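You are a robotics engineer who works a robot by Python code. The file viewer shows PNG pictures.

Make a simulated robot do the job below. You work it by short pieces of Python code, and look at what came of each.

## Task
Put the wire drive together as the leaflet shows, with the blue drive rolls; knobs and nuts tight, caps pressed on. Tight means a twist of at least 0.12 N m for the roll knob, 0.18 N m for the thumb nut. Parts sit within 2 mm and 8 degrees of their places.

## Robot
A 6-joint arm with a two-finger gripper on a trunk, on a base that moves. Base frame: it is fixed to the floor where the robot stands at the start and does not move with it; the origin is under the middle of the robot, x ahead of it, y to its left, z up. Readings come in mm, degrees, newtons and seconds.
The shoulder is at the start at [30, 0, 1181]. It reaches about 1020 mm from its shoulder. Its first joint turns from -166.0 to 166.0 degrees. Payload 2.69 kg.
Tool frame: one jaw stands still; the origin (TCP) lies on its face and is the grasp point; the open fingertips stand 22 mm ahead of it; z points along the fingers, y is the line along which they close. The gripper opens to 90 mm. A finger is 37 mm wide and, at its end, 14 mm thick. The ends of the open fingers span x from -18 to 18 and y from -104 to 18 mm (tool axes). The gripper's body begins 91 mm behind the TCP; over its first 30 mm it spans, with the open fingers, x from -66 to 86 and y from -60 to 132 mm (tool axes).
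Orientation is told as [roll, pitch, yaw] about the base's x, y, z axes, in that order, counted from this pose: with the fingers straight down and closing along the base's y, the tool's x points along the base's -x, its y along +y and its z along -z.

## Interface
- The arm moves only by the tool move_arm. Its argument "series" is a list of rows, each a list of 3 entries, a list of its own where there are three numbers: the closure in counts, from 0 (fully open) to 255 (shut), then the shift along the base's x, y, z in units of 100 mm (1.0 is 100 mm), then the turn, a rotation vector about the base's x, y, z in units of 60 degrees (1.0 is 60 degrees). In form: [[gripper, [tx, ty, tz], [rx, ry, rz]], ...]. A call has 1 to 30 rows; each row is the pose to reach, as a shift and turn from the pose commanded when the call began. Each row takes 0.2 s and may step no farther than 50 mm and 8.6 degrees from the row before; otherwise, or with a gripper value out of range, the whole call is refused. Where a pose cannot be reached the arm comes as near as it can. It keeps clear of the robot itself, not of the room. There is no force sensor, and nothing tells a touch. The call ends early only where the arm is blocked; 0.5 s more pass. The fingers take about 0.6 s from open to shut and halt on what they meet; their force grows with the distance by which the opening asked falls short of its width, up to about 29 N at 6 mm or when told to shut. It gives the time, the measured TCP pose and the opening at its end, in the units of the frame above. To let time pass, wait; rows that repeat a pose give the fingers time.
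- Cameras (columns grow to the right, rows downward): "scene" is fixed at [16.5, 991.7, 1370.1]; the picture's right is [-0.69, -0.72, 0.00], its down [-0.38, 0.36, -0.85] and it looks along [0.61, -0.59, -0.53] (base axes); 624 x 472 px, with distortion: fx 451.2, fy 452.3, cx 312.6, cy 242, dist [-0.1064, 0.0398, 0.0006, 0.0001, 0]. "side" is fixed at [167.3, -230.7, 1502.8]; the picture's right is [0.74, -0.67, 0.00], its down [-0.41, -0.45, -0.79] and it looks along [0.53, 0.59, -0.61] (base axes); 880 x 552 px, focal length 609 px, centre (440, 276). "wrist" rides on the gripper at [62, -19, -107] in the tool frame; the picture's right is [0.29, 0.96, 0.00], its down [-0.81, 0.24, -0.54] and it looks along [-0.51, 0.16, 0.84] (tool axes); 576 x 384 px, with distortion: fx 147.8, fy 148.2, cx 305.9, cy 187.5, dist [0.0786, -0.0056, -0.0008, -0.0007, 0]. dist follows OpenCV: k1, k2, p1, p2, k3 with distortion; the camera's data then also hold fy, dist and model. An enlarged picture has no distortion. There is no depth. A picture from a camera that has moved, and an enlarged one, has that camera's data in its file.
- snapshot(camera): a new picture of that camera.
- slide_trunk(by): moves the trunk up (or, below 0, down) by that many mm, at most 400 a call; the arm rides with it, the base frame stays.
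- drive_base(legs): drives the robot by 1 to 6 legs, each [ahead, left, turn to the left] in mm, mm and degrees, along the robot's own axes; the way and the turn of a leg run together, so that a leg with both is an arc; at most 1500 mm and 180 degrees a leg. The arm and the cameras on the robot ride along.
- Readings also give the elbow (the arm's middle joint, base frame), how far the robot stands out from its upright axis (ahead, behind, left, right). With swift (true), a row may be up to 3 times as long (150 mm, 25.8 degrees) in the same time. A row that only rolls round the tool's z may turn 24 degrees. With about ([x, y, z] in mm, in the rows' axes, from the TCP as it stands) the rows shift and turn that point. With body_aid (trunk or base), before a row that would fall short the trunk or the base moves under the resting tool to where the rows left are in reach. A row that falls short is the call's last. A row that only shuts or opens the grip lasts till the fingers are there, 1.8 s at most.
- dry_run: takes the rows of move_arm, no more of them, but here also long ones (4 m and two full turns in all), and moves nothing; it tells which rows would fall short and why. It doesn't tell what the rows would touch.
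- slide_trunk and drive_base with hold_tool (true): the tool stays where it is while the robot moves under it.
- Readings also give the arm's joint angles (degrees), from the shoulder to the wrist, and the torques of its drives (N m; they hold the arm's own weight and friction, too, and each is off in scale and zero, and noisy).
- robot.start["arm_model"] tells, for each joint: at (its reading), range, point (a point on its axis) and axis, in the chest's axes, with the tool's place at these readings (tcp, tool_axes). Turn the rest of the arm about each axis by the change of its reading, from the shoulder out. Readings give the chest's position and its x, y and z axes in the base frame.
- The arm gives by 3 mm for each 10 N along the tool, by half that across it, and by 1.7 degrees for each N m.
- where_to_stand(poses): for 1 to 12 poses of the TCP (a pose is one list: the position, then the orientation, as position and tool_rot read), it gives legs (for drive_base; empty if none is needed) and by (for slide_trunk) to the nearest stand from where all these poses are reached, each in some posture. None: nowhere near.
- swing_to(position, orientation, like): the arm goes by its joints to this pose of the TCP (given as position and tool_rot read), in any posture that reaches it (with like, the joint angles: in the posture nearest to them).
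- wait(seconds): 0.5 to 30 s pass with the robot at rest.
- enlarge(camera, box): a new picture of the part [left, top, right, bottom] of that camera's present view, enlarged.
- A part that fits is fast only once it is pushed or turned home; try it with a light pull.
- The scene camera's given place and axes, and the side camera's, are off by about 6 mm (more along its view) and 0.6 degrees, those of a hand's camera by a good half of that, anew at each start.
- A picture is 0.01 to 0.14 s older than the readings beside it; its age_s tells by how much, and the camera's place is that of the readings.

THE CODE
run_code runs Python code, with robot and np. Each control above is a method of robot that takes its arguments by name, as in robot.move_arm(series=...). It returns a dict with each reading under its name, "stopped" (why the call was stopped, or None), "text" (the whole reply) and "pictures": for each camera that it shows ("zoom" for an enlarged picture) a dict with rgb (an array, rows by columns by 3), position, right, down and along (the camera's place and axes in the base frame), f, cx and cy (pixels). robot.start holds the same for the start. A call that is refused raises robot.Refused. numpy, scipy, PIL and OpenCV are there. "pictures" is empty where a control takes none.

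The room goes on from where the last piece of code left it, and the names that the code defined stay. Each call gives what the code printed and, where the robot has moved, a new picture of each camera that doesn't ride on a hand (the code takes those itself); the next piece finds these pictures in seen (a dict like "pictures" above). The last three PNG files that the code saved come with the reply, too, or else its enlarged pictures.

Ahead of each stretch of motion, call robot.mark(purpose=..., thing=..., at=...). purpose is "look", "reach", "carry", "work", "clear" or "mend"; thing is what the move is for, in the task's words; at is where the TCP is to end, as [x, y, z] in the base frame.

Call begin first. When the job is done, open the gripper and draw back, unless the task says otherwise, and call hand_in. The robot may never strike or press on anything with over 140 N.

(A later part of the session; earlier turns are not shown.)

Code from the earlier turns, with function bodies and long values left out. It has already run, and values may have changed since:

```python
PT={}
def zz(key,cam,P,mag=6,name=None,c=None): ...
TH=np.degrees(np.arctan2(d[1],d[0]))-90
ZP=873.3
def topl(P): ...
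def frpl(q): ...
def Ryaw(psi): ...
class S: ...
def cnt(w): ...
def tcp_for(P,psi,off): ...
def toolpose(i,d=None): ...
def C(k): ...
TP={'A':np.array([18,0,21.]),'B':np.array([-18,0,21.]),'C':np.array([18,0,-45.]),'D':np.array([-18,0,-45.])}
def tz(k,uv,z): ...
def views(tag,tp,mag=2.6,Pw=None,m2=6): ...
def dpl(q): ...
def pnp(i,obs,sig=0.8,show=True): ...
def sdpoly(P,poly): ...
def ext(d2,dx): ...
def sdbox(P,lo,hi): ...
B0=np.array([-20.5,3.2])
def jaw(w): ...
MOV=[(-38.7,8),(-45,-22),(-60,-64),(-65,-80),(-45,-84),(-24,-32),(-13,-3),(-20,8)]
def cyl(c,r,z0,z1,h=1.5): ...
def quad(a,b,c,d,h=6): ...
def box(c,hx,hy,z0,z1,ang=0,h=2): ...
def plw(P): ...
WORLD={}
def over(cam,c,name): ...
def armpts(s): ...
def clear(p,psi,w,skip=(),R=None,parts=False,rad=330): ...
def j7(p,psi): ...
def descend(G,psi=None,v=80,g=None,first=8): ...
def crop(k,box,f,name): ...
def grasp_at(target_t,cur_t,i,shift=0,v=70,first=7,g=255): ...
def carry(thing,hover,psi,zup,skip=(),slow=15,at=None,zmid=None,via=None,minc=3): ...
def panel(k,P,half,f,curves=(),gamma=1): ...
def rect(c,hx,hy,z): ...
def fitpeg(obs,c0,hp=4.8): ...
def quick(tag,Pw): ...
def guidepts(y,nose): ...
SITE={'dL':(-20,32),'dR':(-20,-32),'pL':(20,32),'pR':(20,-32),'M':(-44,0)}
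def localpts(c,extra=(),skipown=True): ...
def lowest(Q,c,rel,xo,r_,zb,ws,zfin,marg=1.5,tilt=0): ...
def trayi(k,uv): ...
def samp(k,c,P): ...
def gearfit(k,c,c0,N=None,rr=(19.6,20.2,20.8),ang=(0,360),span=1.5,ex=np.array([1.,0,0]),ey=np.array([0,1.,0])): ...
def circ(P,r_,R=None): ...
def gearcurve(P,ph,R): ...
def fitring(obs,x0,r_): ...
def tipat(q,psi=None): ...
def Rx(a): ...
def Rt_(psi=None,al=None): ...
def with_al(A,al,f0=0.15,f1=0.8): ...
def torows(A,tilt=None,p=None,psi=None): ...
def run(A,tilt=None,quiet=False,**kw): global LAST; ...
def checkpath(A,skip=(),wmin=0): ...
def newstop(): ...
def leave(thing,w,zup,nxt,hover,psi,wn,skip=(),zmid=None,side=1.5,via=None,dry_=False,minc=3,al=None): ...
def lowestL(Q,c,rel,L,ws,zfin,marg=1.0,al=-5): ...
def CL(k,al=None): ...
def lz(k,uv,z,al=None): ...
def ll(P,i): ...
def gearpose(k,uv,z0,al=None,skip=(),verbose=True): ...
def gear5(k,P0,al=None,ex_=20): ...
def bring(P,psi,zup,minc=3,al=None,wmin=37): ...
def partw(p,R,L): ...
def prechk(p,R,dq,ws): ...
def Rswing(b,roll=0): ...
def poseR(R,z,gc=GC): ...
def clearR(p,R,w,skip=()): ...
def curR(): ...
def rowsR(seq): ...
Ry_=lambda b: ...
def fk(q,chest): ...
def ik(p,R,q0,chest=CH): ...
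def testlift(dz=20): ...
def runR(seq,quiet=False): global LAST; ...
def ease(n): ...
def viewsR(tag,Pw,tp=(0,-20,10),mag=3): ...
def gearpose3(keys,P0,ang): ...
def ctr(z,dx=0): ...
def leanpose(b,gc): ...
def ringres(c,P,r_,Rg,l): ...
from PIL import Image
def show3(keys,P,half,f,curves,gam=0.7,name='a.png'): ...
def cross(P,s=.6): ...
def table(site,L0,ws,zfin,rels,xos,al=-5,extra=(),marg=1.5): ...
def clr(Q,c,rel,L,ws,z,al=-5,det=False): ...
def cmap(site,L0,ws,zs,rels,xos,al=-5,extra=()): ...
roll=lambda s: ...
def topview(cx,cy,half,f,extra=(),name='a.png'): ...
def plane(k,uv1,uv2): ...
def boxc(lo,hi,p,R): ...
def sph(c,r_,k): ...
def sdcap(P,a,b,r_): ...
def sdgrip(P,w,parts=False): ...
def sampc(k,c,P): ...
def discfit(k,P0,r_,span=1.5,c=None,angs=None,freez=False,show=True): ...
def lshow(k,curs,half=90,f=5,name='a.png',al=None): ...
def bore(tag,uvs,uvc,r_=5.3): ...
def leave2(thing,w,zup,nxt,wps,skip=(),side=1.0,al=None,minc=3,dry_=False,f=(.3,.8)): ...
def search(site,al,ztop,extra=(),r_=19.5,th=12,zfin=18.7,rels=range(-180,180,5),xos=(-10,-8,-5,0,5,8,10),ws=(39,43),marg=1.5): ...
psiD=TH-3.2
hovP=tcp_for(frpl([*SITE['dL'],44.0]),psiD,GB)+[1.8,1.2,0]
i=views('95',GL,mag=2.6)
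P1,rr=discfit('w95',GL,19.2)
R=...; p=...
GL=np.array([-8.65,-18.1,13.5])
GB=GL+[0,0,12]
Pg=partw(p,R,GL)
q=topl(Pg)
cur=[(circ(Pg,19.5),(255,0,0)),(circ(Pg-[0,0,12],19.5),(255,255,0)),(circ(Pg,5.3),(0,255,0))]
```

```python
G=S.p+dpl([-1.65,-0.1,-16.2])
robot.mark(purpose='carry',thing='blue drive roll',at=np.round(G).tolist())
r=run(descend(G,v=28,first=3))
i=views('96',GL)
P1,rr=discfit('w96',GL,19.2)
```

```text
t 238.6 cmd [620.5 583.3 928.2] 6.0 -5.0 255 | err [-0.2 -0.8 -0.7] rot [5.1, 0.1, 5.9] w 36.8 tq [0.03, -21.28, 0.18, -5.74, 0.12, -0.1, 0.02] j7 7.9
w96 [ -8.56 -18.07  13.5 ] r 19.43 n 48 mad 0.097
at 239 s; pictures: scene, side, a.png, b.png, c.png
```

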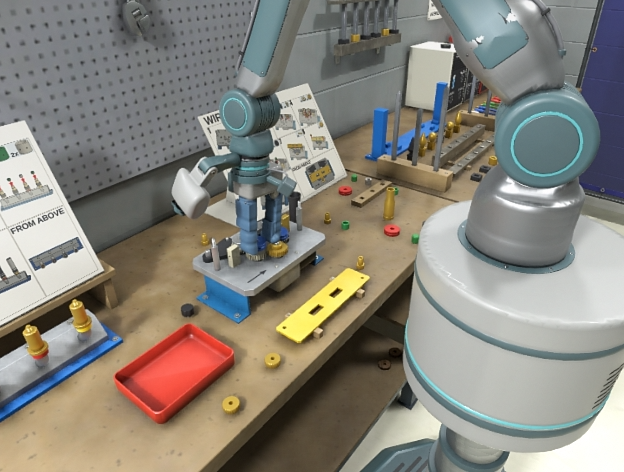

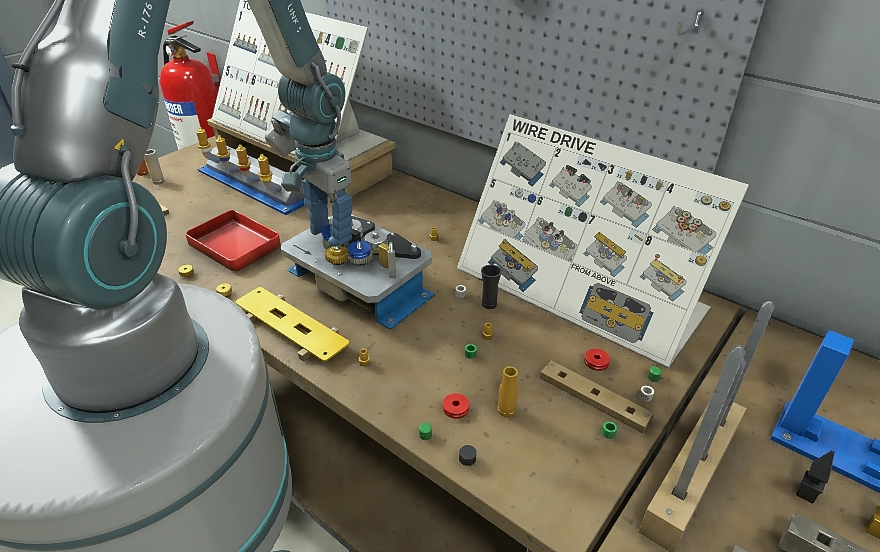

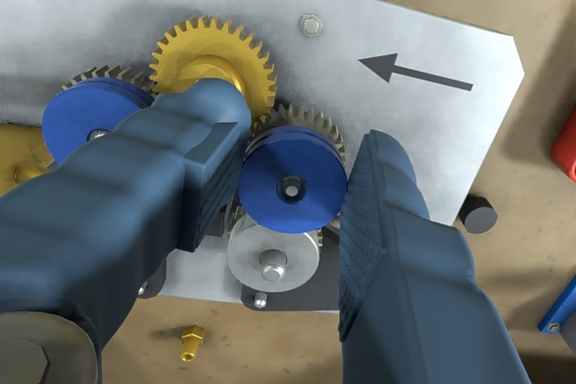

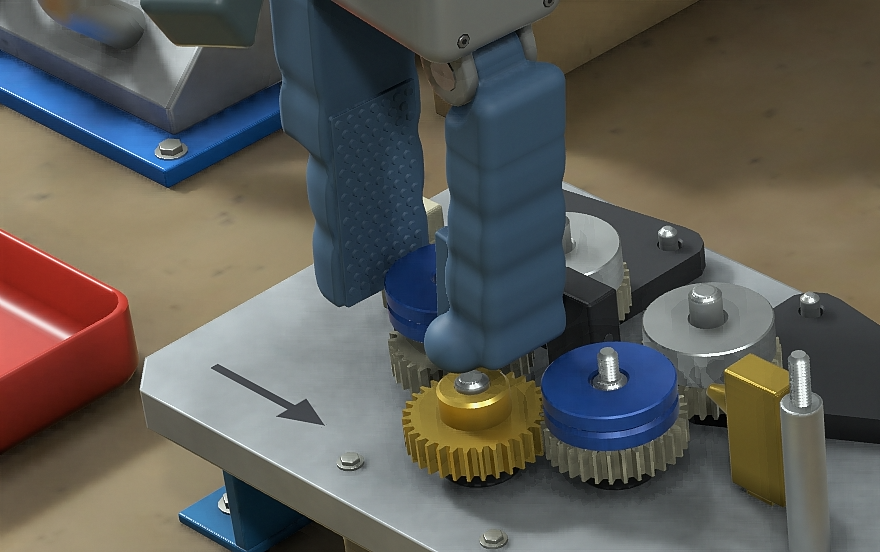

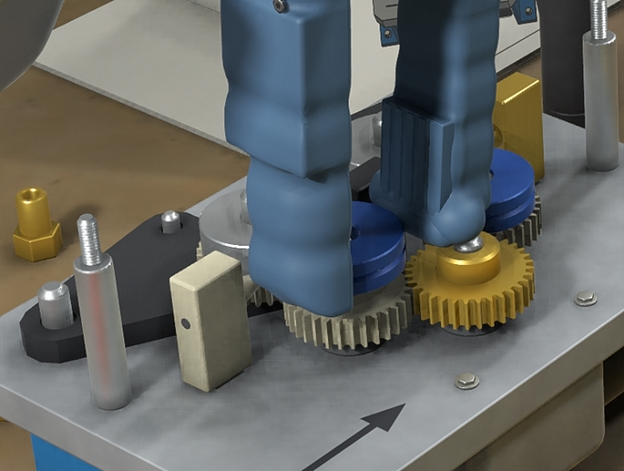

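```python
G=S.p.copy()
robot.mark(purpose='clear',thing='blue drive roll',at=np.round(G).tolist())
r=run([np.r_[G+Ryaw(S.psi)@[0,0.5,0],S.psi,cnt(44)],np.r_[G+Ryaw(S.psi)@[0,1.5,0],S.psi,cnt(44)]])
i=views('97',GL+[0,0,8])
P1,rr=discfit('w97',GL+[0,-1.4,8],19.3,freez=True)
```

```text
t 239.9 cmd [620.4 584.8 928.2] 6.0 -5.0 130 | err [ 0.1 -1.3 -0.3] rot [5.0, 0.1, 6.0] w 44.2 tq [-1.33, -20.93, 0.05, -5.41, 0.27, 0.07, 0.07] j7 8.4
w97 [ -8.57 -19.42  22.06] r 19.3 n 48 mad 0.062
at 240 s; pictures: scene, side, a.png, b.png, c.png
```

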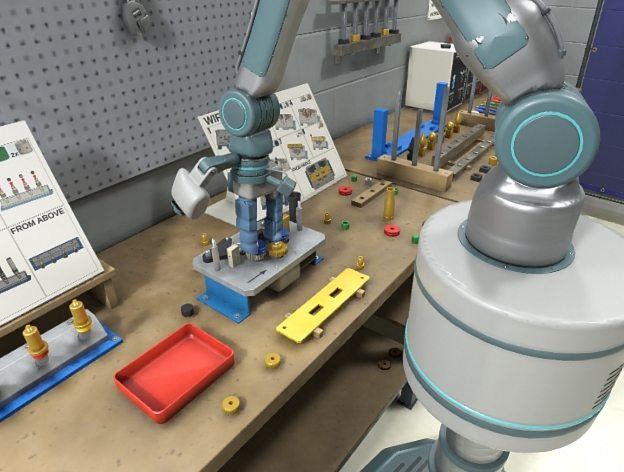

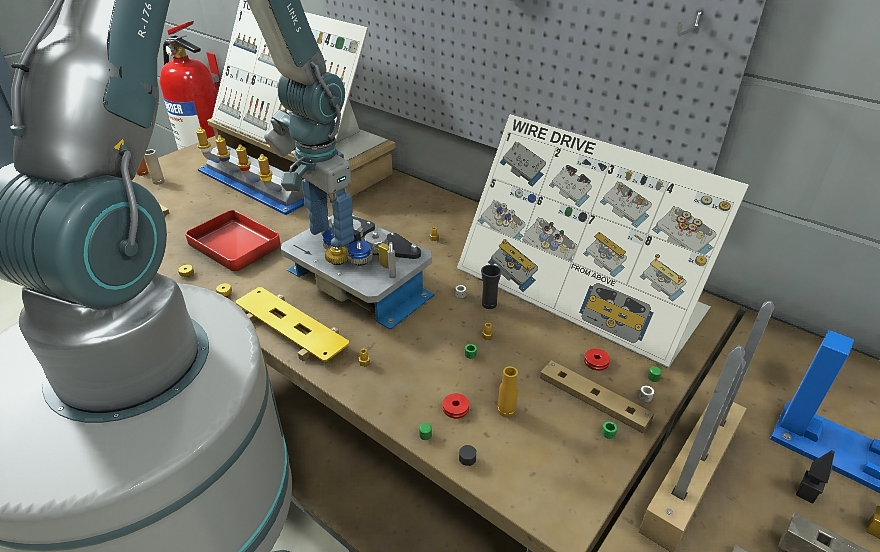

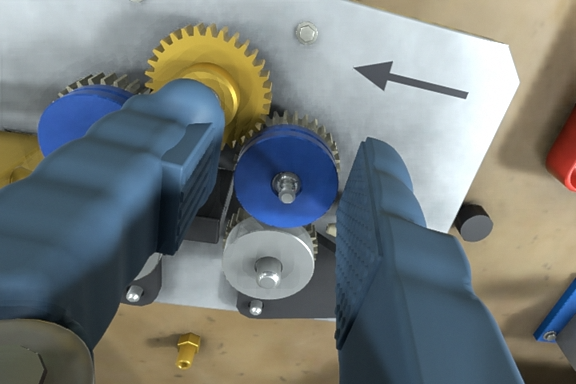

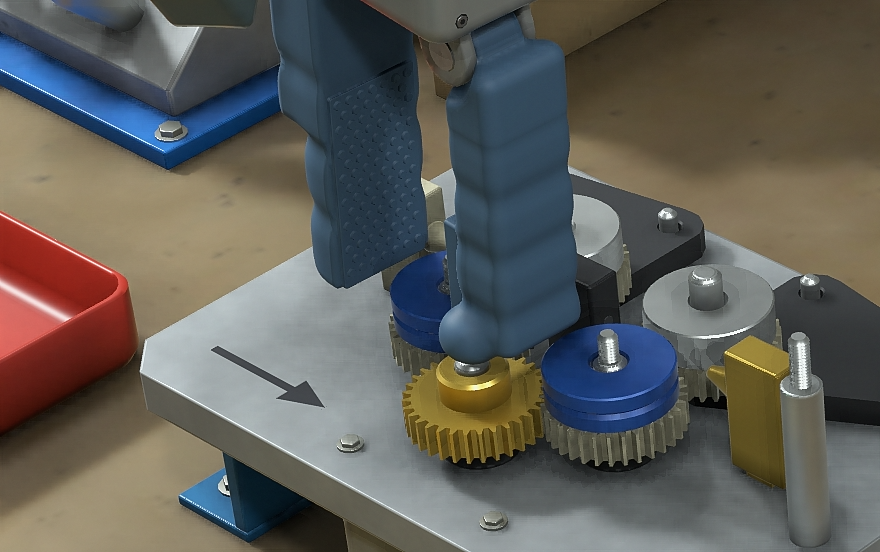

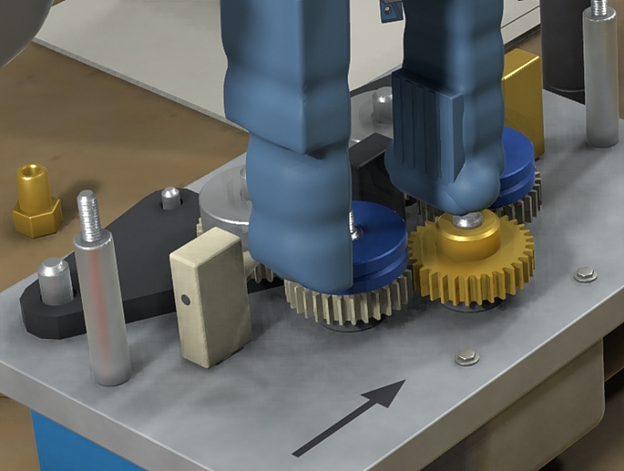

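```python
WORLD['on_rdL']=roll('dL')
zz('kA','side',PT['knobA'],6); zz('kB','scene',PT['knobB'],6); zz('cA','side',PT['capA'],6); zz('cB','side',PT['capB'],6)
print(PT['knobA'],PT['knobB'],PT['capA'],PT['capB'])
ims=[]
for k,n,r_,h in [('kA','knobA',12,17),('kB','knobB',12,17),('cA','capA',8.85,17.5),('cB','capB',8.85,17.5)]:
    P=np.r_[PT[n][:2],800+h]; ims.append(panel(k,P-[0,0,h/2],70,3.6,[(circ(P,r_),(255,0,0)),(circ(P-[0,0,h],r_),(255,0,0))],.55))
Image.fromarray(np.vstack([np.hstack(ims[:2]),np.hstack(ims[2:])])).save('a.png')
d=robot.enlarge(camera='side',box=[520,195,620,268]); Image.fromarray(d['pictures']['zoom']['rgb']).save('b.png')
for w in (17,20,24,26,30): print(w,jaw(w)(B0).round(1),jaw(w)(MOV).round(1).tolist())
```

```text
[533.64837791 120.05010027 817.24954557] [663.07620148 713.98920801 817.24954557] [518.51354514 189.49912202 817.59610825] [852.97919766  34.46849192 817.45423316]
17 [-27.8   5.1] [[-46.3, 8.4], [-50.1, -22.0], [-61.6, -65.1], [-65.3, -81.5], [-45.0, -83.8], [-28.4, -30.3], [-19.8, -0.5], [-27.7, 9.9]]
20 [-30.8   5.7] [[-49.4, 8.3], [-52.2, -22.2], [-62.2, -65.6], [-65.3, -82.1], [-45.0, -83.8], [-30.2, -29.7], [-22.6, 0.4], [-30.9, 10.5]]
24 [-34.8   6.3] [[-53.5, 8.1], [-55.0, -22.5], [-63.0, -66.3], [-65.4, -82.9], [-45.0, -83.7], [-32.6, -29.0], [-26.4, 1.4], [-35.1, 11.1]]
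26 [-36.8   6.6] [[-55.6, 8.0], [-56.3, -22.7], [-63.4, -66.7], [-65.4, -83.3], [-45.0, -83.6], [-33.8, -28.7], [-28.3, 1.8], [-37.2, 11.4]]
30 [-40.8   6.9] [[-59.6, 7.5], [-59.0, -23.1], [-64.2, -67.4], [-65.4, -84.2], [-45.1, -83.5], [-36.3, -28.2], [-32.1, 2.6], [-41.4, 11.7]]
at 240 s; pictures: a.png, b.png
```

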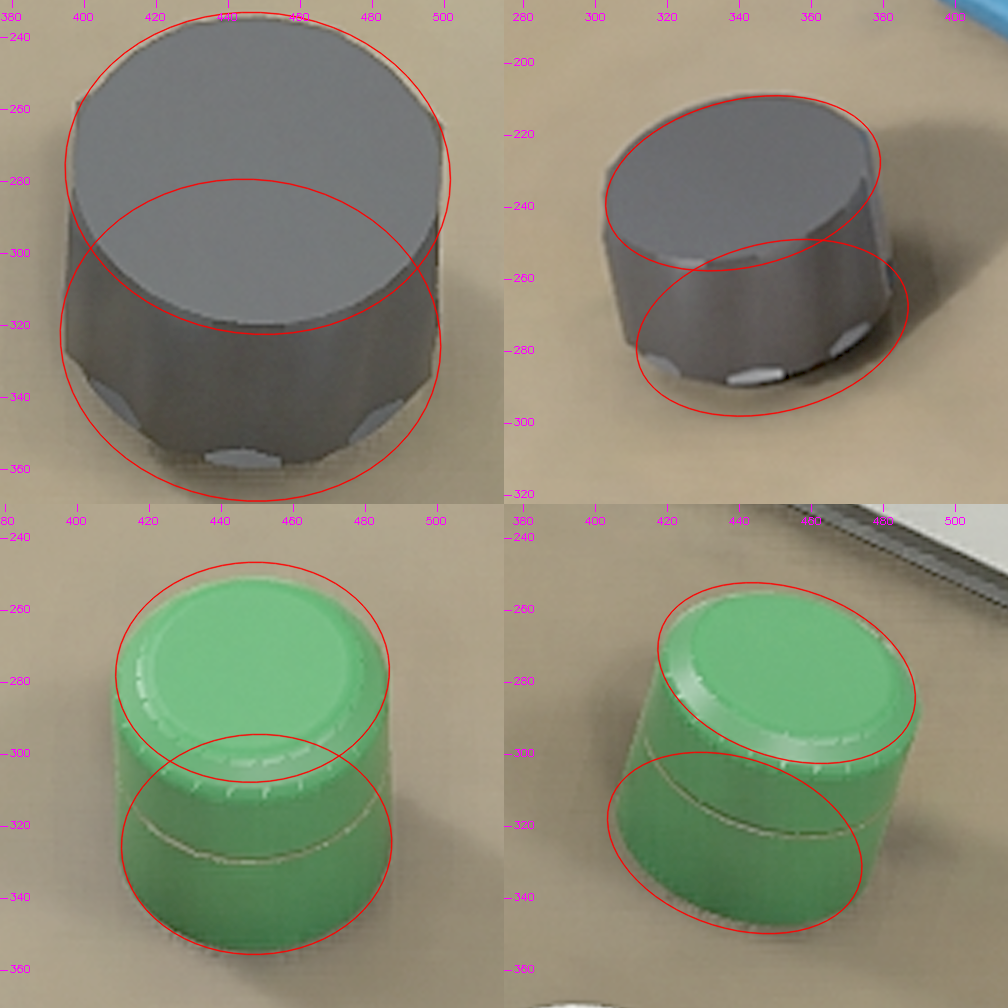

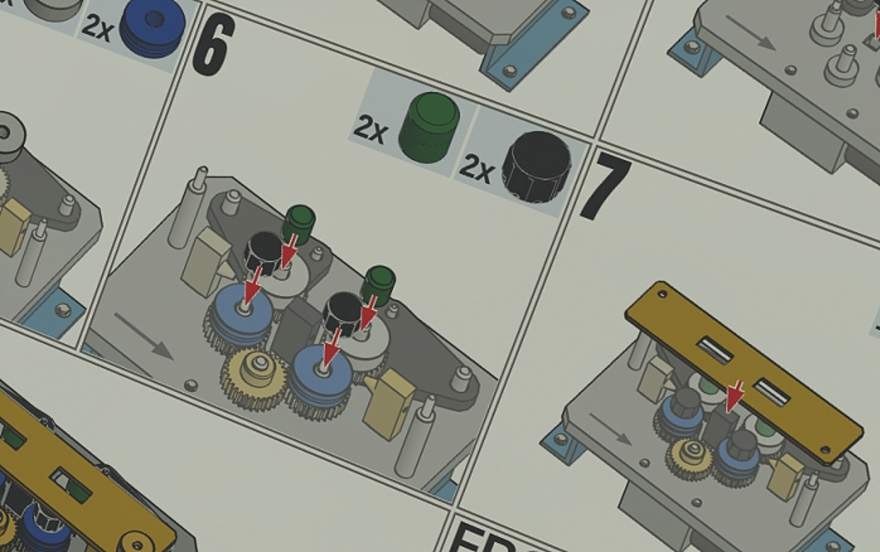

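```python
def sector(site,al,tzl,zt,ws,r_=12,rels=range(-180,180,10),extra=()):
    c=np.array(SITE[site],float) if isinstance(site,str) else np.array(site,float); Q=localpts(c,extra); Q=Q[(Q[:,2]>28)&(np.linalg.norm(Q[:,:2]-c,axis=1)>6.5)]
    yc=-r_+0.5-tzl*np.tan(np.radians(al)); out=[]
    for rel in rels:
        t=Rx(al).T@np.array([0,yc,tzl]); R_=Ryaw(rel)@Rx(al); t0=np.array([c[0],c[1],zt])-R_@t
        T=(Q-t0)@R_; m=(np.abs(T[:,0])<36)&(T[:,2]<35)&(T[:,1]<42)
        d=np.min([sdgrip(T[m],w,True)[:3].min(1) for w in ws],0); out.append((rel,round(float(d[0]),1),round(float(d[1:].min()),1)))
    return out
for site in ('dL','dR'):
    for al,tzl,zt in ((0,9.5,47.7),(0,9.5,50.5),(-12,14,47.7)):
        o=sector(site,al,tzl,zt,[24,30]); print(site,al,tzl,zt,'\n  fixed',[(a,b) for a,b,c_ in o if b<2.5],'\n  moving',[(a,c_) for a,b,c_ in o if c_<2.5])
for n in ('knobB','knobA'):
    for ps in range(-90,181,15):
        Gp=tcp_for(PT[n],ps,[0,-15.5,9.5]); print(n,ps,clear(Gp,ps,36,(n,),R=Rt_(ps,0)),round(j7(Gp,ps)))
```

```text
dL 0 9.5 47.7 
  fixed [(-180, -3.2), (-170, -1.5), (-160, -0.4), (-150, 0.1), (-140, -0.0), (-130, -0.8), (-120, -2.2), (-110, -2.9), (-100, -0.5), (160, 2.4), (170, -0.7)] 
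  moving [(-180, 0.1), (-170, 2.1), (-10, 2.0), (0, -0.2), (10, -0.5), (20, -0.5), (30, -0.5), (40, -0.5), (50, -0.5), (60, -0.5), (70, -0.5), (80, 0.7), (90, 0.9), (100, 0.7), (110, 0.1), (120, 0.6), (130, 0.3), (140, 0.4), (150, 0.9), (160, 0.9), (170, 0.5)]
dL 0 9.5 50.5 
  fixed [(-180, -1.6), (-170, 0.1), (-160, 1.3), (-150, 1.8), (-140, 1.6), (-130, 0.9), (-120, -0.5), (-110, -2.0), (-100, -0.2), (160, 2.4), (170, -0.7)] 
  moving [(10, 2.3), (20, 2.3), (30, 2.3), (40, 2.3), (50, 2.3), (60, 2.3), (70, 2.3)]
dL -12 14 47.7 
  fixed [(-180, 2.0), (-120, 2.3), (-110, 1.8), (-100, 1.4), (170, 1.4)] 
  moving [(-180, -3.6), (-170, -0.6), (-10, -0.6), (0, -3.9), (10, -4.4), (20, -4.4), (30, -4.4), (40, -4.4), (50, -4.4), (60, -4.4), (70, -4.3), (80, -2.9), (90, -2.6), (100, -2.9), (110, -3.7), (120, -2.9), (130, -3.3), (140, -3.4), (150, -2.7), (160, -2.7), (170, -3.2)]
dR 0 9.5 47.7 
  fixed [(-80, -0.5), (-70, -2.9), (-60, -2.2), (-50, -0.8), (-40, -0.0), (-30, 0.1), (-20, -0.4), (-10, -1.5), (0, -3.2), (10, -0.7), (20, 2.4)] 
  moving [(-180, -0.2), (-170, 2.0), (-10, 2.1), (0, 0.1), (10, 0.5), (20, 0.9), (30, 0.9), (40, 0.4), (50, 0.3), (60, 0.6), (70, 0.1), (80, 0.7), (90, 0.9), (100, 0.7), (110, -0.5), (120, -0.5), (130, -0.5), (140, -0.5), (150, -0.5), (160, -0.5), (170, -0.5)]
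dR 0 9.5 50.5 
  fixed [(-80, -0.2), (-70, -2.0), (-60, -0.5), (-50, 0.9), (-40, 1.6), (-30, 1.8), (-20, 1.3), (-10, 0.1), (0, -1.6), (10, -0.7), (20, 2.4)] 
  moving [(110, 2.3), (120, 2.3), (130, 2.3), (140, 2.3), (150, 2.3), (160, 2.3), (170, 2.3)]
dR -12 14 47.7 
  fixed [(-80, 1.4), (-70, 1.8), (-60, 2.3), (0, 2.0), (10, 1.4)] 
  moving [(-180, -3.9), (-170, -0.6), (-10, -0.6), (0, -3.6), (10, -3.2), (20, -2.7), (30, -2.7), (40, -3.4), (50, -3.3), (60, -2.9), (70, -3.7), (80, -2.9), (90, -2.6), (100, -2.9), (110, -4.3), (120, -4.4), (130, -4.4), (140, -4.4), (150, -4.4), (160, -4.4), (170, -4.4)]
knobB -90 [(9.1, 'tray', 1), (19.7, 'pins', 0)] 128
knobB -75 [(13.1, 'feet', 2), (23.0, 'pins', 0)] 113
knobB -60 [(7.6, 'feet', 2), (12.8, 'tleaf', 1)] 98
knobB -45 [(4.4, 'feet', 2), (0.6, 'tleaf', 1)] 84
knobB -30 [(3.2, 'feet', 2), (7.2, 'tleaf', 1)] 69
knobB -15 [(0.3, 'plate', 1), (14.8, 'torch', 1)] 55
knobB 0 [(0.9, 'plate', 1), (-4.5, 'torch', 1)] 40
knobB 15 [(1.5, 'plate', 1), (1.1, 'torch', 1)] 25
knobB 30 [(0.5, 'plate', 1), (17.2, 'torch', 1)] 10
knobB 45 [(2.3, 'plate', 1), (15.3, 'pins', 3)] -5
knobB 60 [(4.0, 'feet', 2), (-1.9, 'pins', 3)] -20
knobB 75 [(7.4, 'feet', 2), (-15.9, 'pins', 3)] -35
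knobB 90 [(14.0, 'feet', 2), (-8.6, 'pins', 3)] -50
knobB 105 [(13.2, 'feet', 0), (8.3, 'pins', 3)] -66
knobB 120 [(7.2, 'feet', 0), (21.1, 'pins', 0)] -81
knobB 135 [(3.3, 'feet', 0), (16.8, 'pins', 0)] -97
knobB 150 [(2.2, 'feet', 0), (13.3, 'pins', 0)] -112
knobB 165 [(1.9, 'feet', 0), (-6.6, 'gL', 1)] -127
knobB 180 [(3.7, 'feet', 0), (-14.4, 'gL', 1)] -143
knobA -90 [(99, '', 0), (23.4, 'noz', 1)] 52
knobA -75 [(33.8, 'redA', 0), (16.3, 'noz', 1)] 37
knobA -60 [(31.9, 'redA', 0), (17.3, 'noz', 1)] 22
knobA -45 [(99, '', 0), (26.2, 'noz', 1)] 8
knobA -30 [(25.3, 'capA', 0), (41.3, 'noz', 0)] -7
knobA -15 [(22.7, 'capA', 0), (46.3, 'noz', 0)] -23
knobA 0 [(25.7, 'capA', 0), (53.3, 'noz', 0)] -38
knobA 15 [(27.2, 'capA', 0), (55.2, 'noz', 0)] -53
knobA 30 [(24.1, 'capA', 0), (55.8, 'noz', 0)] -69
knobA 45 [(23.0, 'capA', 0), (44.7, 'trunk', 1)] -84
knobA 60 [(27.5, 'capA', 0), (38.0, 'trunk', 1)] -100
knobA 75 [(38.7, 'noz', 1), (43.7, 'trunk', 1)] -116
knobA 90 [(37.7, 'noz', 1), (54.4, 'noz', 0)] -131
knobA 105 [(28.8, 'redA', 1), (56.4, 'noz', 0)] -147
knobA 120 [(21.3, 'redA', 1), (53.1, 'noz', 0)] -162
knobA 135 [(20.6, 'redA', 1), (51.9, 'noz', 0)] -177
knobA 150 [(22.2, 'capA', 2), (55.7, 'noz', 0)] -192
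knobA 165 [(12.1, 'capA', 1), (52.1, 'noz', 3)] -207
knobA 180 [(10.7, 'capA', 1), (47.8, 'noz', 3)] -221
at 240 s; pictures: none, as the robot has not moved
```

```python
psi=113.
hov=tcp_for(PT['knobB'],psi,[0,-16.5,9.7])+[0.6,1.0,24]
WORLD.pop('on_rdL')
A=leave2('blue drive roll',None,ZP+100,'roll knob',[([hov[0],hov[1]+4,ZP+95],psi,cnt(36),220,30),(hov,psi,cnt(36),150)],side=0,al=0,dry_=True,f=(.25,.6))
for a in A: print(a.round(0),clear(a[:3],a[3],90*(1-a[4]/255),R=Rt_(a[3],a[5])))
```

```text
path 20 rows [(2.3, 'gL', 0, [620.0, 585.0, 933.0, 6.0]), (26.9, 'pins', 3, [648.0, 709.0, 851.0, 113.0])]
every row is in reach
[620. 585. 937.   6. 130.  -5.] [(2.7, 'gL', 0), (99, '', 0)]
[621. 586. 962.   7. 130.  -5.] [(26.4, 'gM', 2), (99, '', 0)]
[623. 595. 971.  15. 132.  -5.] [(32.4, 'pins', 0), (99, '', 0)]
[625. 604. 974.  22. 134.  -5.] [(25.4, 'pins', 0), (99, '', 0)]
[627. 614. 974.  30. 135.  -5.] [(20.2, 'pins', 0), (99, '', 0)]
[629. 623. 974.  38. 137.  -5.] [(14.7, 'pins', 0), (99, '', 0)]
[631. 632. 973.  45. 138.  -4.] [(13.2, 'pins', 0), (99, '', 0)]
[633. 641. 973.  53. 140.  -3.] [(17.4, 'pins', 0), (99, '', 0)]
[635. 650. 972.  61. 142.  -2.] [(20.8, 'pins', 0), (99, '', 0)]
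[637. 659. 972.  68. 143.  -1.] [(21.4, 'pins', 2), (99, '', 0)]
[639. 668. 972.  76. 145.  -0.] [(20.6, 'pins', 0), (99, '', 0)]
[641. 678. 971.  84. 147.   0.] [(21.5, 'pins', 0), (99, '', 0)]
[643. 687. 971.  91. 148.   0.] [(26.3, 'pins', 0), (99, '', 0)]
[645. 696. 969.  99. 150.   0.] [(99, '', 0), (99, '', 0)]
[647. 705. 963. 107. 152.   0.] [(99, '', 0), (99, '', 0)]
[648. 712. 943. 113. 153.   0.] [(99, '', 0), (99, '', 0)]
[648. 711. 915. 113. 153.   0.] [(36.7, 'plate', 0), (72.2, 'pins', 0)]
[648. 710. 886. 113. 153.   0.] [(27.0, 'plate', 0), (49.6, 'pins', 0)]
[648. 709. 860. 113. 153.   0.] [(21.1, 'knobB', 0), (33.0, 'pins', 3)]
[648. 709. 851. 113. 153.   0.] [(12.2, 'knobB', 0), (26.9, 'pins', 3)]
at 240 s; pictures: scene, side
```

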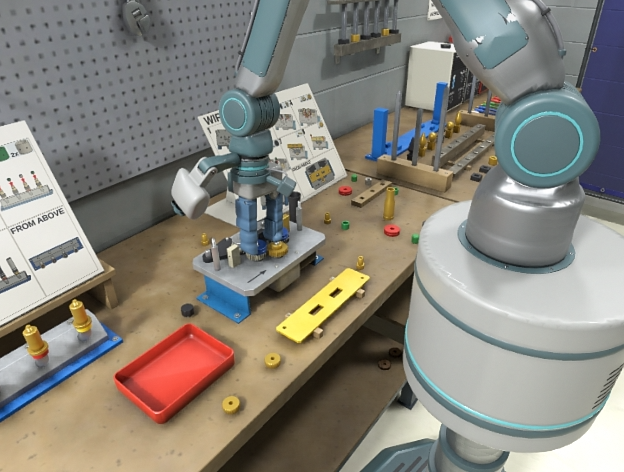

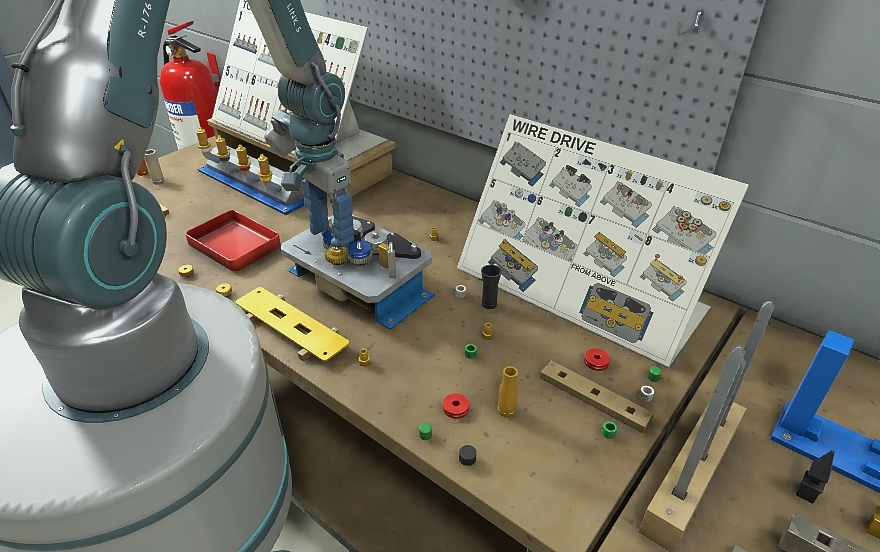

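```python
r=leave2('blue drive roll',None,ZP+100,'roll knob',[([hov[0],hov[1]+4,ZP+95],psi,cnt(36),220,30),(hov,psi,cnt(36),150)],side=0,al=0,minc=2,f=(.25,.6))
WORLD['on_rdL']=roll('dL')
i=views('98',[0,-16.5,34],mag=4.5)
zz('s98p','side',frpl([0,0,20]),6,'b.png')
```

```text
path 20 rows [(2.3, 'gL', 0, [620.0, 585.0, 933.0, 6.0]), (26.9, 'pins', 3, [648.0, 709.0, 851.0, 113.0])]
t 244.4 cmd [648.5 708.5 850.9] 113.0 0.0 153 | err [-0.7 -1.1  2. ] rot [0.0, 0.0, 112.7] w 36.8 tq [0.14, -25.93, 0.06, -6.71, 0.08, -0.05, -0.04] j7 -73.5
at 244 s; pictures: scene, side, a.png, c.png, b.png
```

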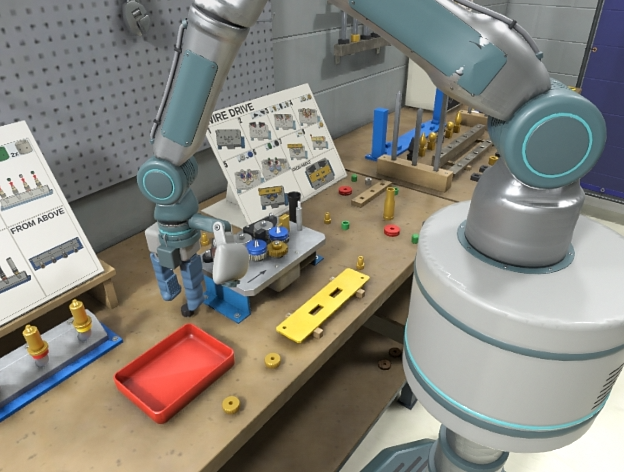

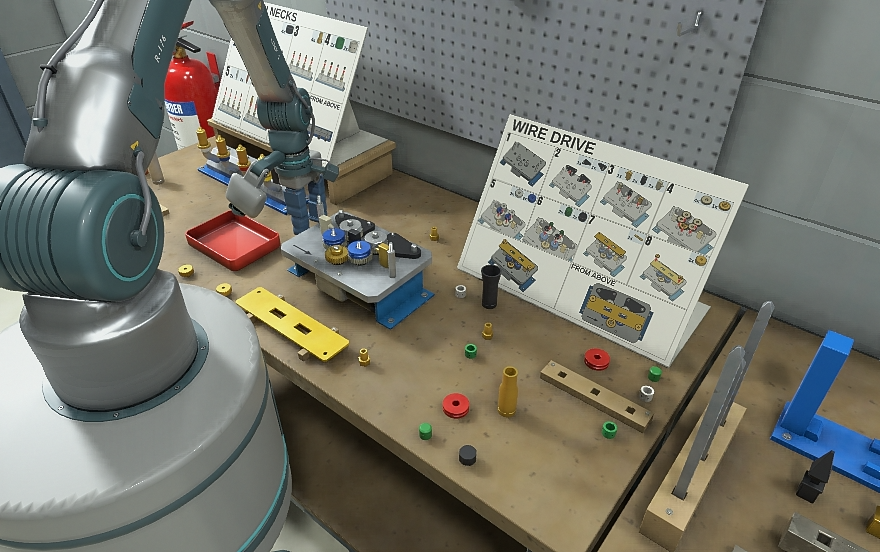

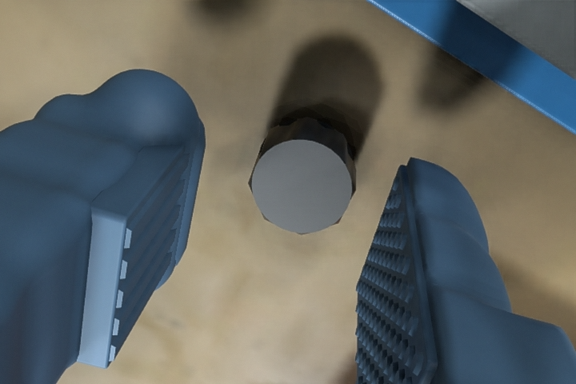

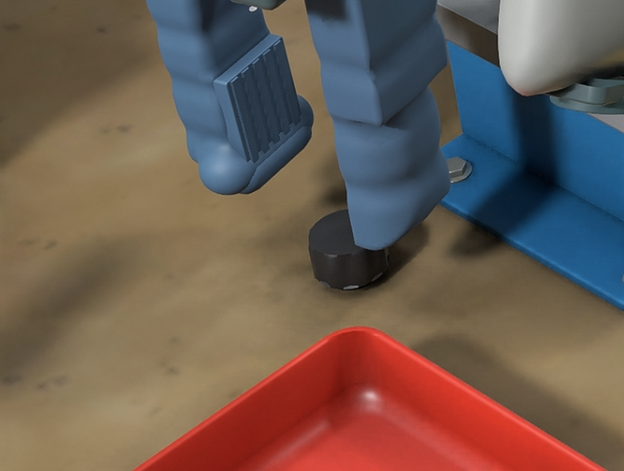

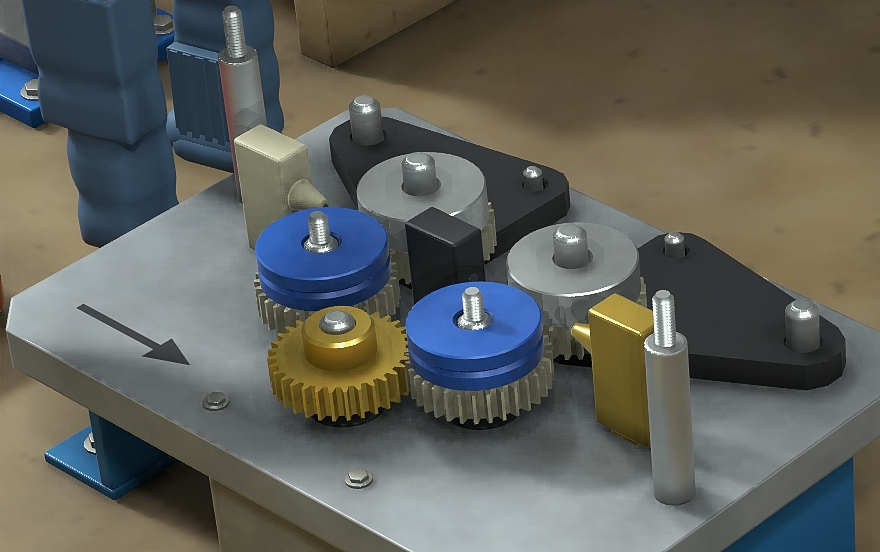

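```python
a,ra=discfit('kA',np.r_[PT['knobA'][:2],817.25],11.3,1.0,c=C('kA'))
b,rb=discfit('kB',np.r_[PT['knobB'][:2],817.25],11.3,1.0,c=C('kB'))
P0=lz('w98',(302,186),34.7); P1,rr=discfit('w98',P0,11.3,1.0); P3,_=discfit('w98',P1,(ra+rb)/2,.7,freez=True)
print(ll(b,i))
p,R=toolpose(i)
cur=[(cross(p+R@TP[n]),(255,0,255)) for n in 'ABCD']+[(circ(b,rb),(255,0,0))]
show3(['c98'],p,[130],[3.6],cur,name='c.png')
lshow('w98',[(circ(P1,rr),(255,0,0)),(circ(P1+[0,0,13],12),(0,255,255))],half=80)
```

```text
kA [533.65 120.11 817.25] r 11.49 n 48 mad 0.023
kB [664.   714.24 817.25] r 11.5 n 48 mad 0.08
w98 [ -1.52 -17.42  34.7 ] r 11.52 n 48 mad 0.023
w98 [ -1.39 -17.43  34.38] r 11.5 n 48 mad 0.039
[ -0.05887745 -17.58749414  35.65      ]
at 244 s; pictures: c.png, a.png
```

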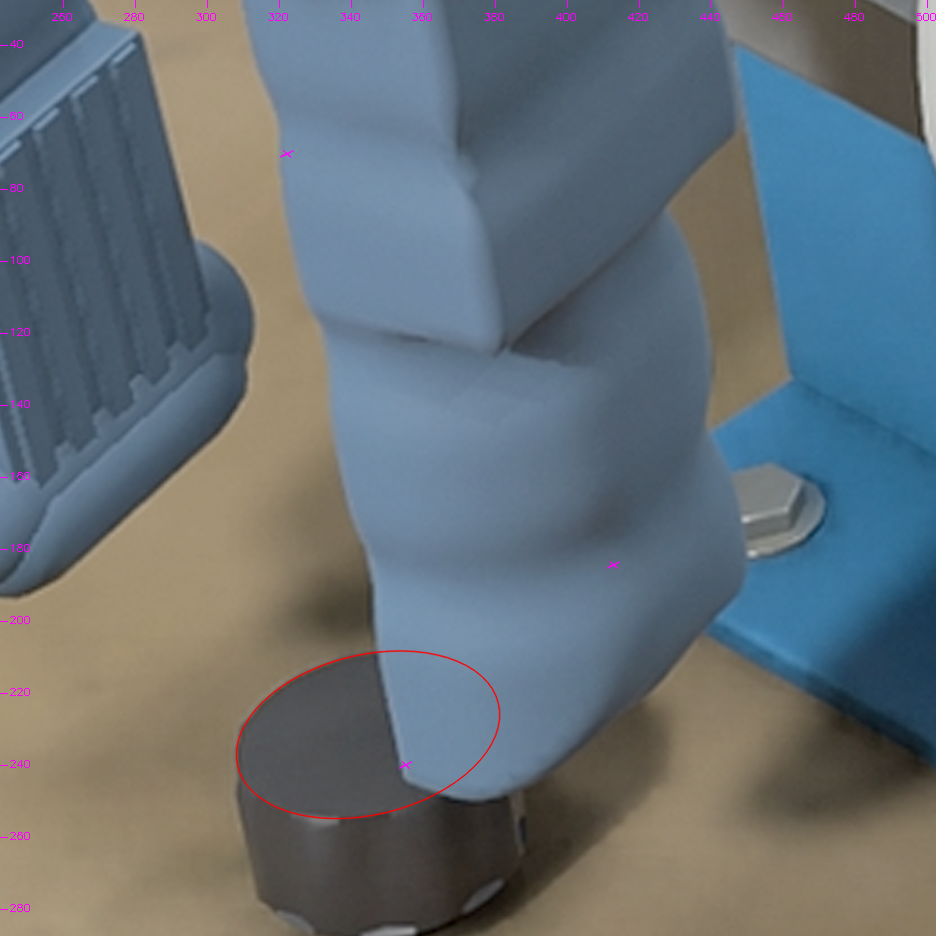

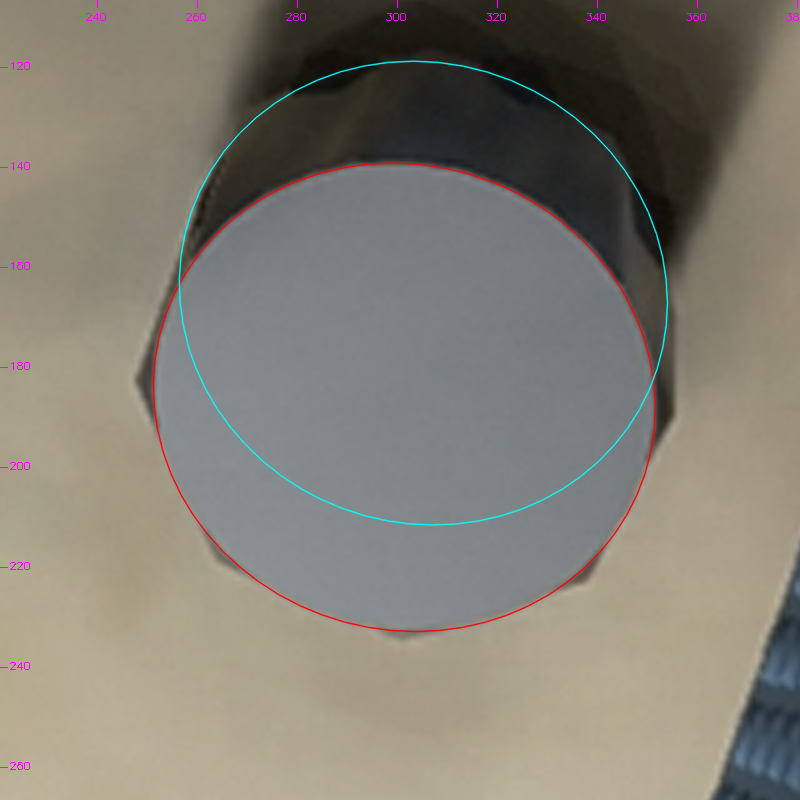

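```python
A=grasp_at([0.2,-16.0,9.0],[-1.45,-17.4,34.5],i,shift=3.3,v=60)
print(checkpath(A[:-1],skip=('knobB',)))
robot.mark(purpose='reach',thing='roll knob',at=A[-1,:3].round().tolist())
r=run(A)
assert 21<r['width']<25
WORLD.pop('knobB')
psiK=TH+153
hovP=tcp_for(frpl([*SITE['dL'],50]),psiK,[0,-12,9.3])
robot.mark(purpose='carry',thing='roll knob',at=hovP.round().tolist())
testlift(15)
i=views('99',[0,-12,9.3],mag=4.5)
P1,rr=discfit('w99',[0,-12,9.3],11.5,1.5); P3,_=discfit('w99',P1,11.5,.7,freez=True)
```

```text
path 4 rows [(12.2, 'feet', 0, [649.0, 711.0, 825.0, 113.0]), (18.6, 'pins', 3, [649.0, 711.0, 825.0, 113.0])]
12.2
t 246.1 cmd [652.2 711.9 825.4] 113.0 0.0 255 | err [ 1.2 -2.8 -0.3] rot [0.2, 0.1, 112.9] w 23.2 tq [-0.1, -26.34, 0.1, -6.15, 0.08, 0.05, 0.05] j7 -73.7
t 246.9 cmd [652.2 711.9 840.4] 113.0 0.0 255 | err [-0.4 -3.1  0.3] rot [0.3, 0.1, 112.9] w 23.2 tq [-0.67, -27.3, 0.1, -6.67, -0.05, 0.06, 0.04] j7 -73.6
w99 [ -0.74 -12.46   9.3 ] r 11.66 n 48 mad 0.024
w99 [  0.07 -12.6    7.73] r 11.5 n 48 mad 0.022
at 247 s; pictures: scene, side, a.png, b.png, c.png
```

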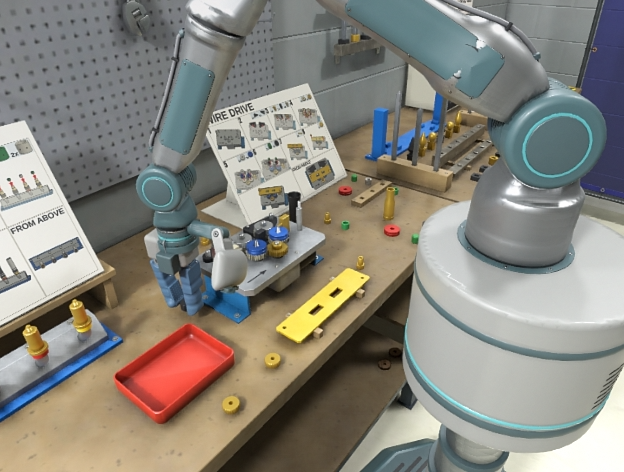

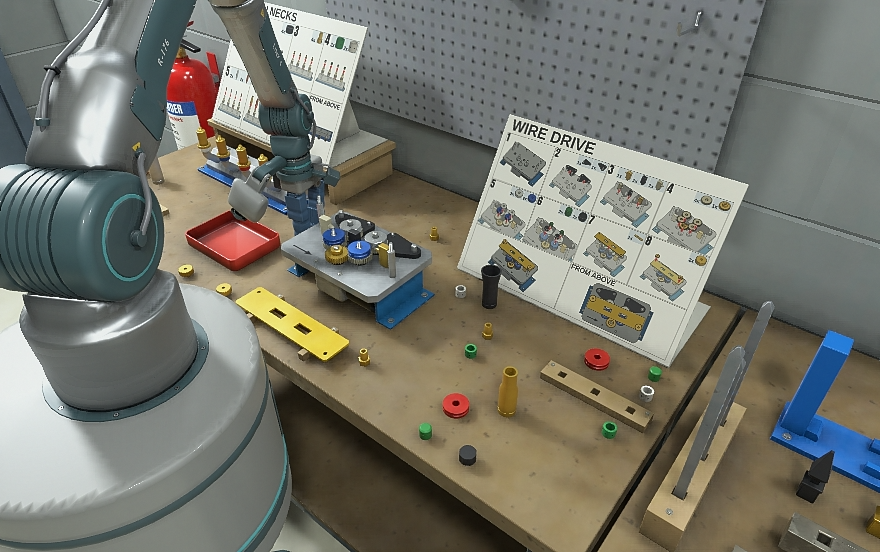

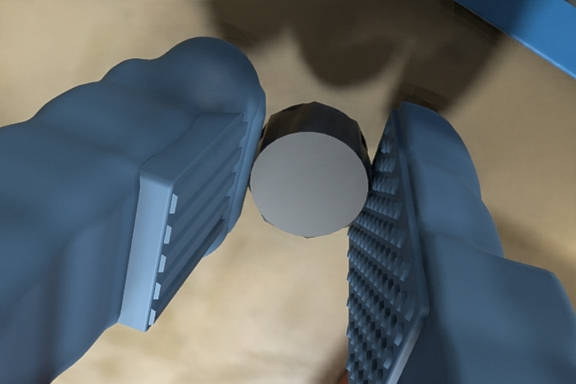

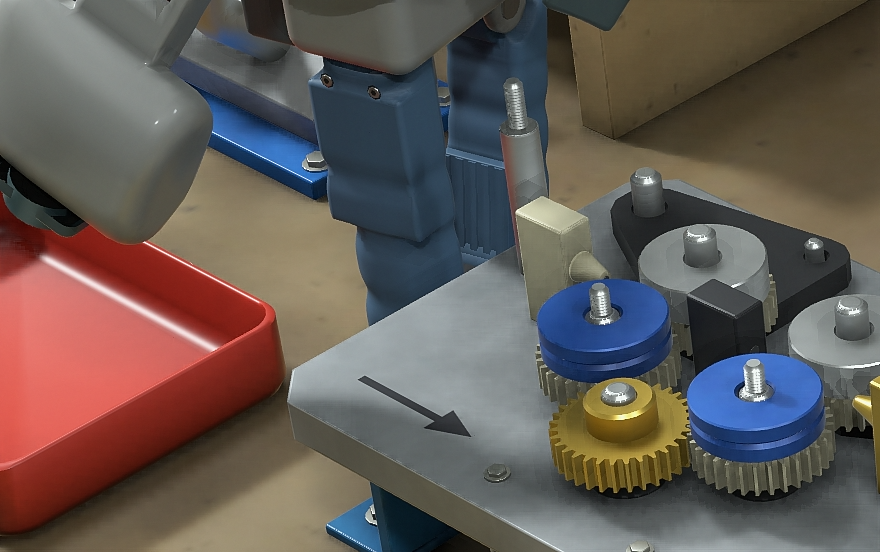

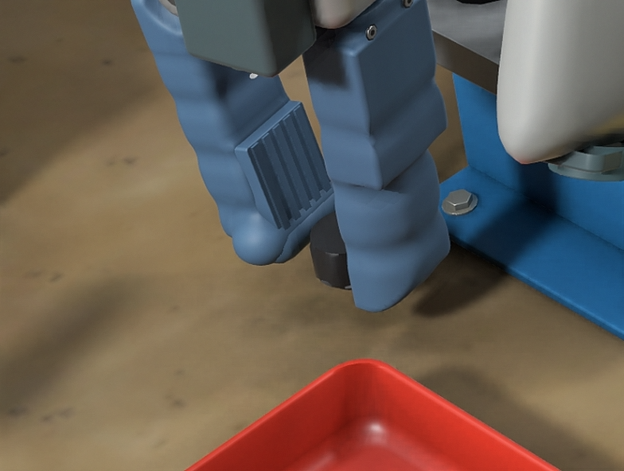

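```python
GL=np.array([-0.1,-12.55,8.0]); GB=GL+[0,0,17.25]
hovP=tcp_for(frpl([*SITE['dL'],43.5]),psiK,GB)+[1.0,1.2,0]
r=bring(hovP,psiK,ZP+102,wmin=24)
i=views('100',GL,mag=2.6)
P1,rr=discfit('w100',GL,11.5,1.0); P3,_=discfit('w100',P1,11.5,.7,freez=True)
```

```text
path 13 rows [(7.6, 'gM', 0, [628.0, 555.0, 944.0, 162.0]), (27.4, 'pins', 3, [652.0, 712.0, 845.0, 113.0])]
t 249.8 cmd [628.2 554.7 943.8] 162.2 0.0 255 | err [-0.9 -1.  -0.8] rot [0.2, 0.1, 162.1] w 23.2 tq [-0.59, -21.3, 0.25, -5.95, -0.03, -0.08, 0.03] j7 -136.3
w100 [-1.00e-02 -1.26e+01  8.00e+00] r 11.46 n 48 mad 0.057
w100 [ -0.22 -12.57   8.4 ] r 11.5 n 48 mad 0.065
at 250 s; pictures: scene, side, a.png, b.png, c.png
```

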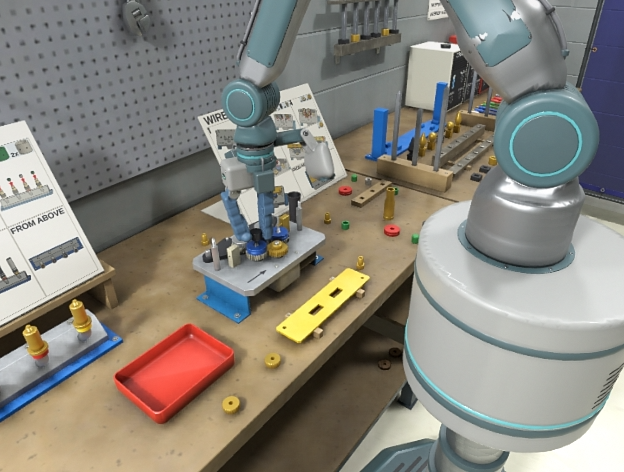

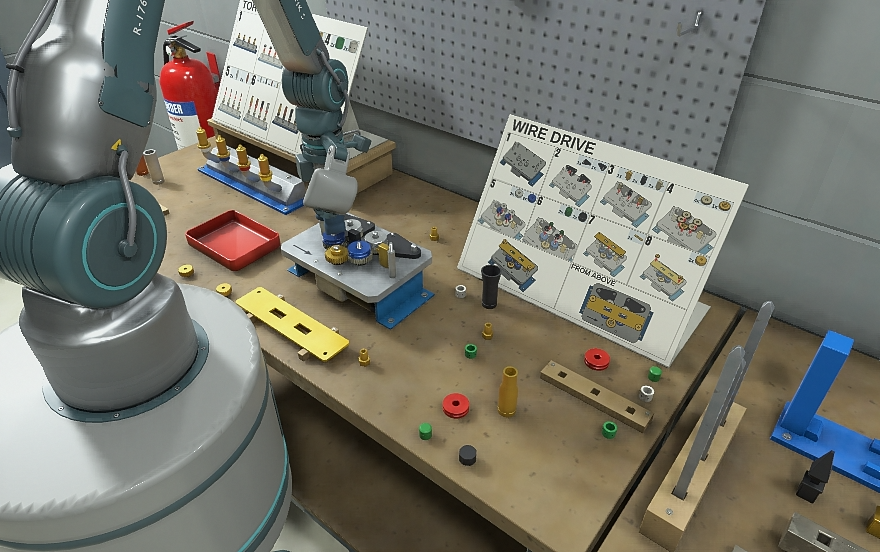

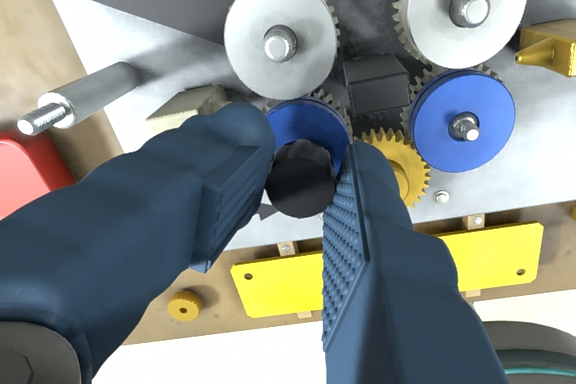

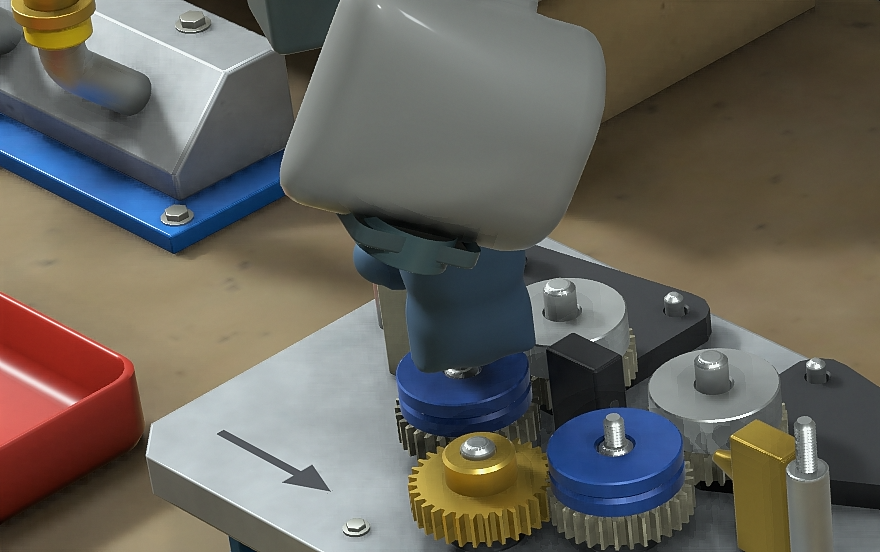

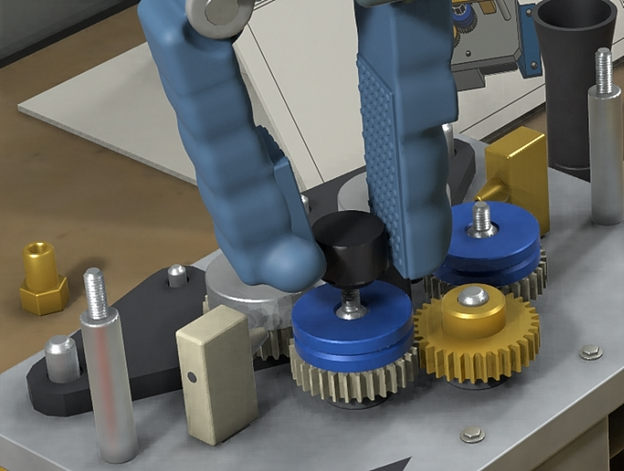

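```python
p,R=pnp(i,[('w100','pinL',(279,46)),('w100','pinR',(476,11)),('w100','shR',(472,133)),('w100','postL',(25,126)),('w100','scr2',(442,197)),('c100','B',(406,276)),('c100','D',(391,90))])
Pg=partw(p,R,GL); q=topl(Pg); print(q)
b,rb=discfit('c100',Pg,11.5,1.0,c=C('c100')); print(topl(b))
cur=[(circ(Pg,11.5),(255,0,0)),(circ(Pg-[0,0,14],12.3),(255,255,0)),(circ(frpl([-20,32,40]),3),(0,255,0)),(circ(frpl([-20,32,30.7]),19.5),(0,255,0))]+[(cross(p+R@TP[n]),(255,0,255)) for n in 'ABCD']
show3(['c100'],Pg,[100],[4.5],cur,gam=.55,name='c.png')
```

```text
pose-cmd [-1.74 -1.67  0.86] [-0.24 -0.01  0.17] res [-2.3  3.  -0.6 -1.6 -0.   0.1  3.5 -0.3 -0.9 -0.1 -0.6  0.9  0.1  1.6]
[-20.84372842  31.64010365  61.5615204 ]
c100 [630.44 565.   936.6 ] r 11.49 n 48 mad 0.068
[-20.59188453  31.5645381   61.5615204 ]
at 250 s; pictures: c.png
```

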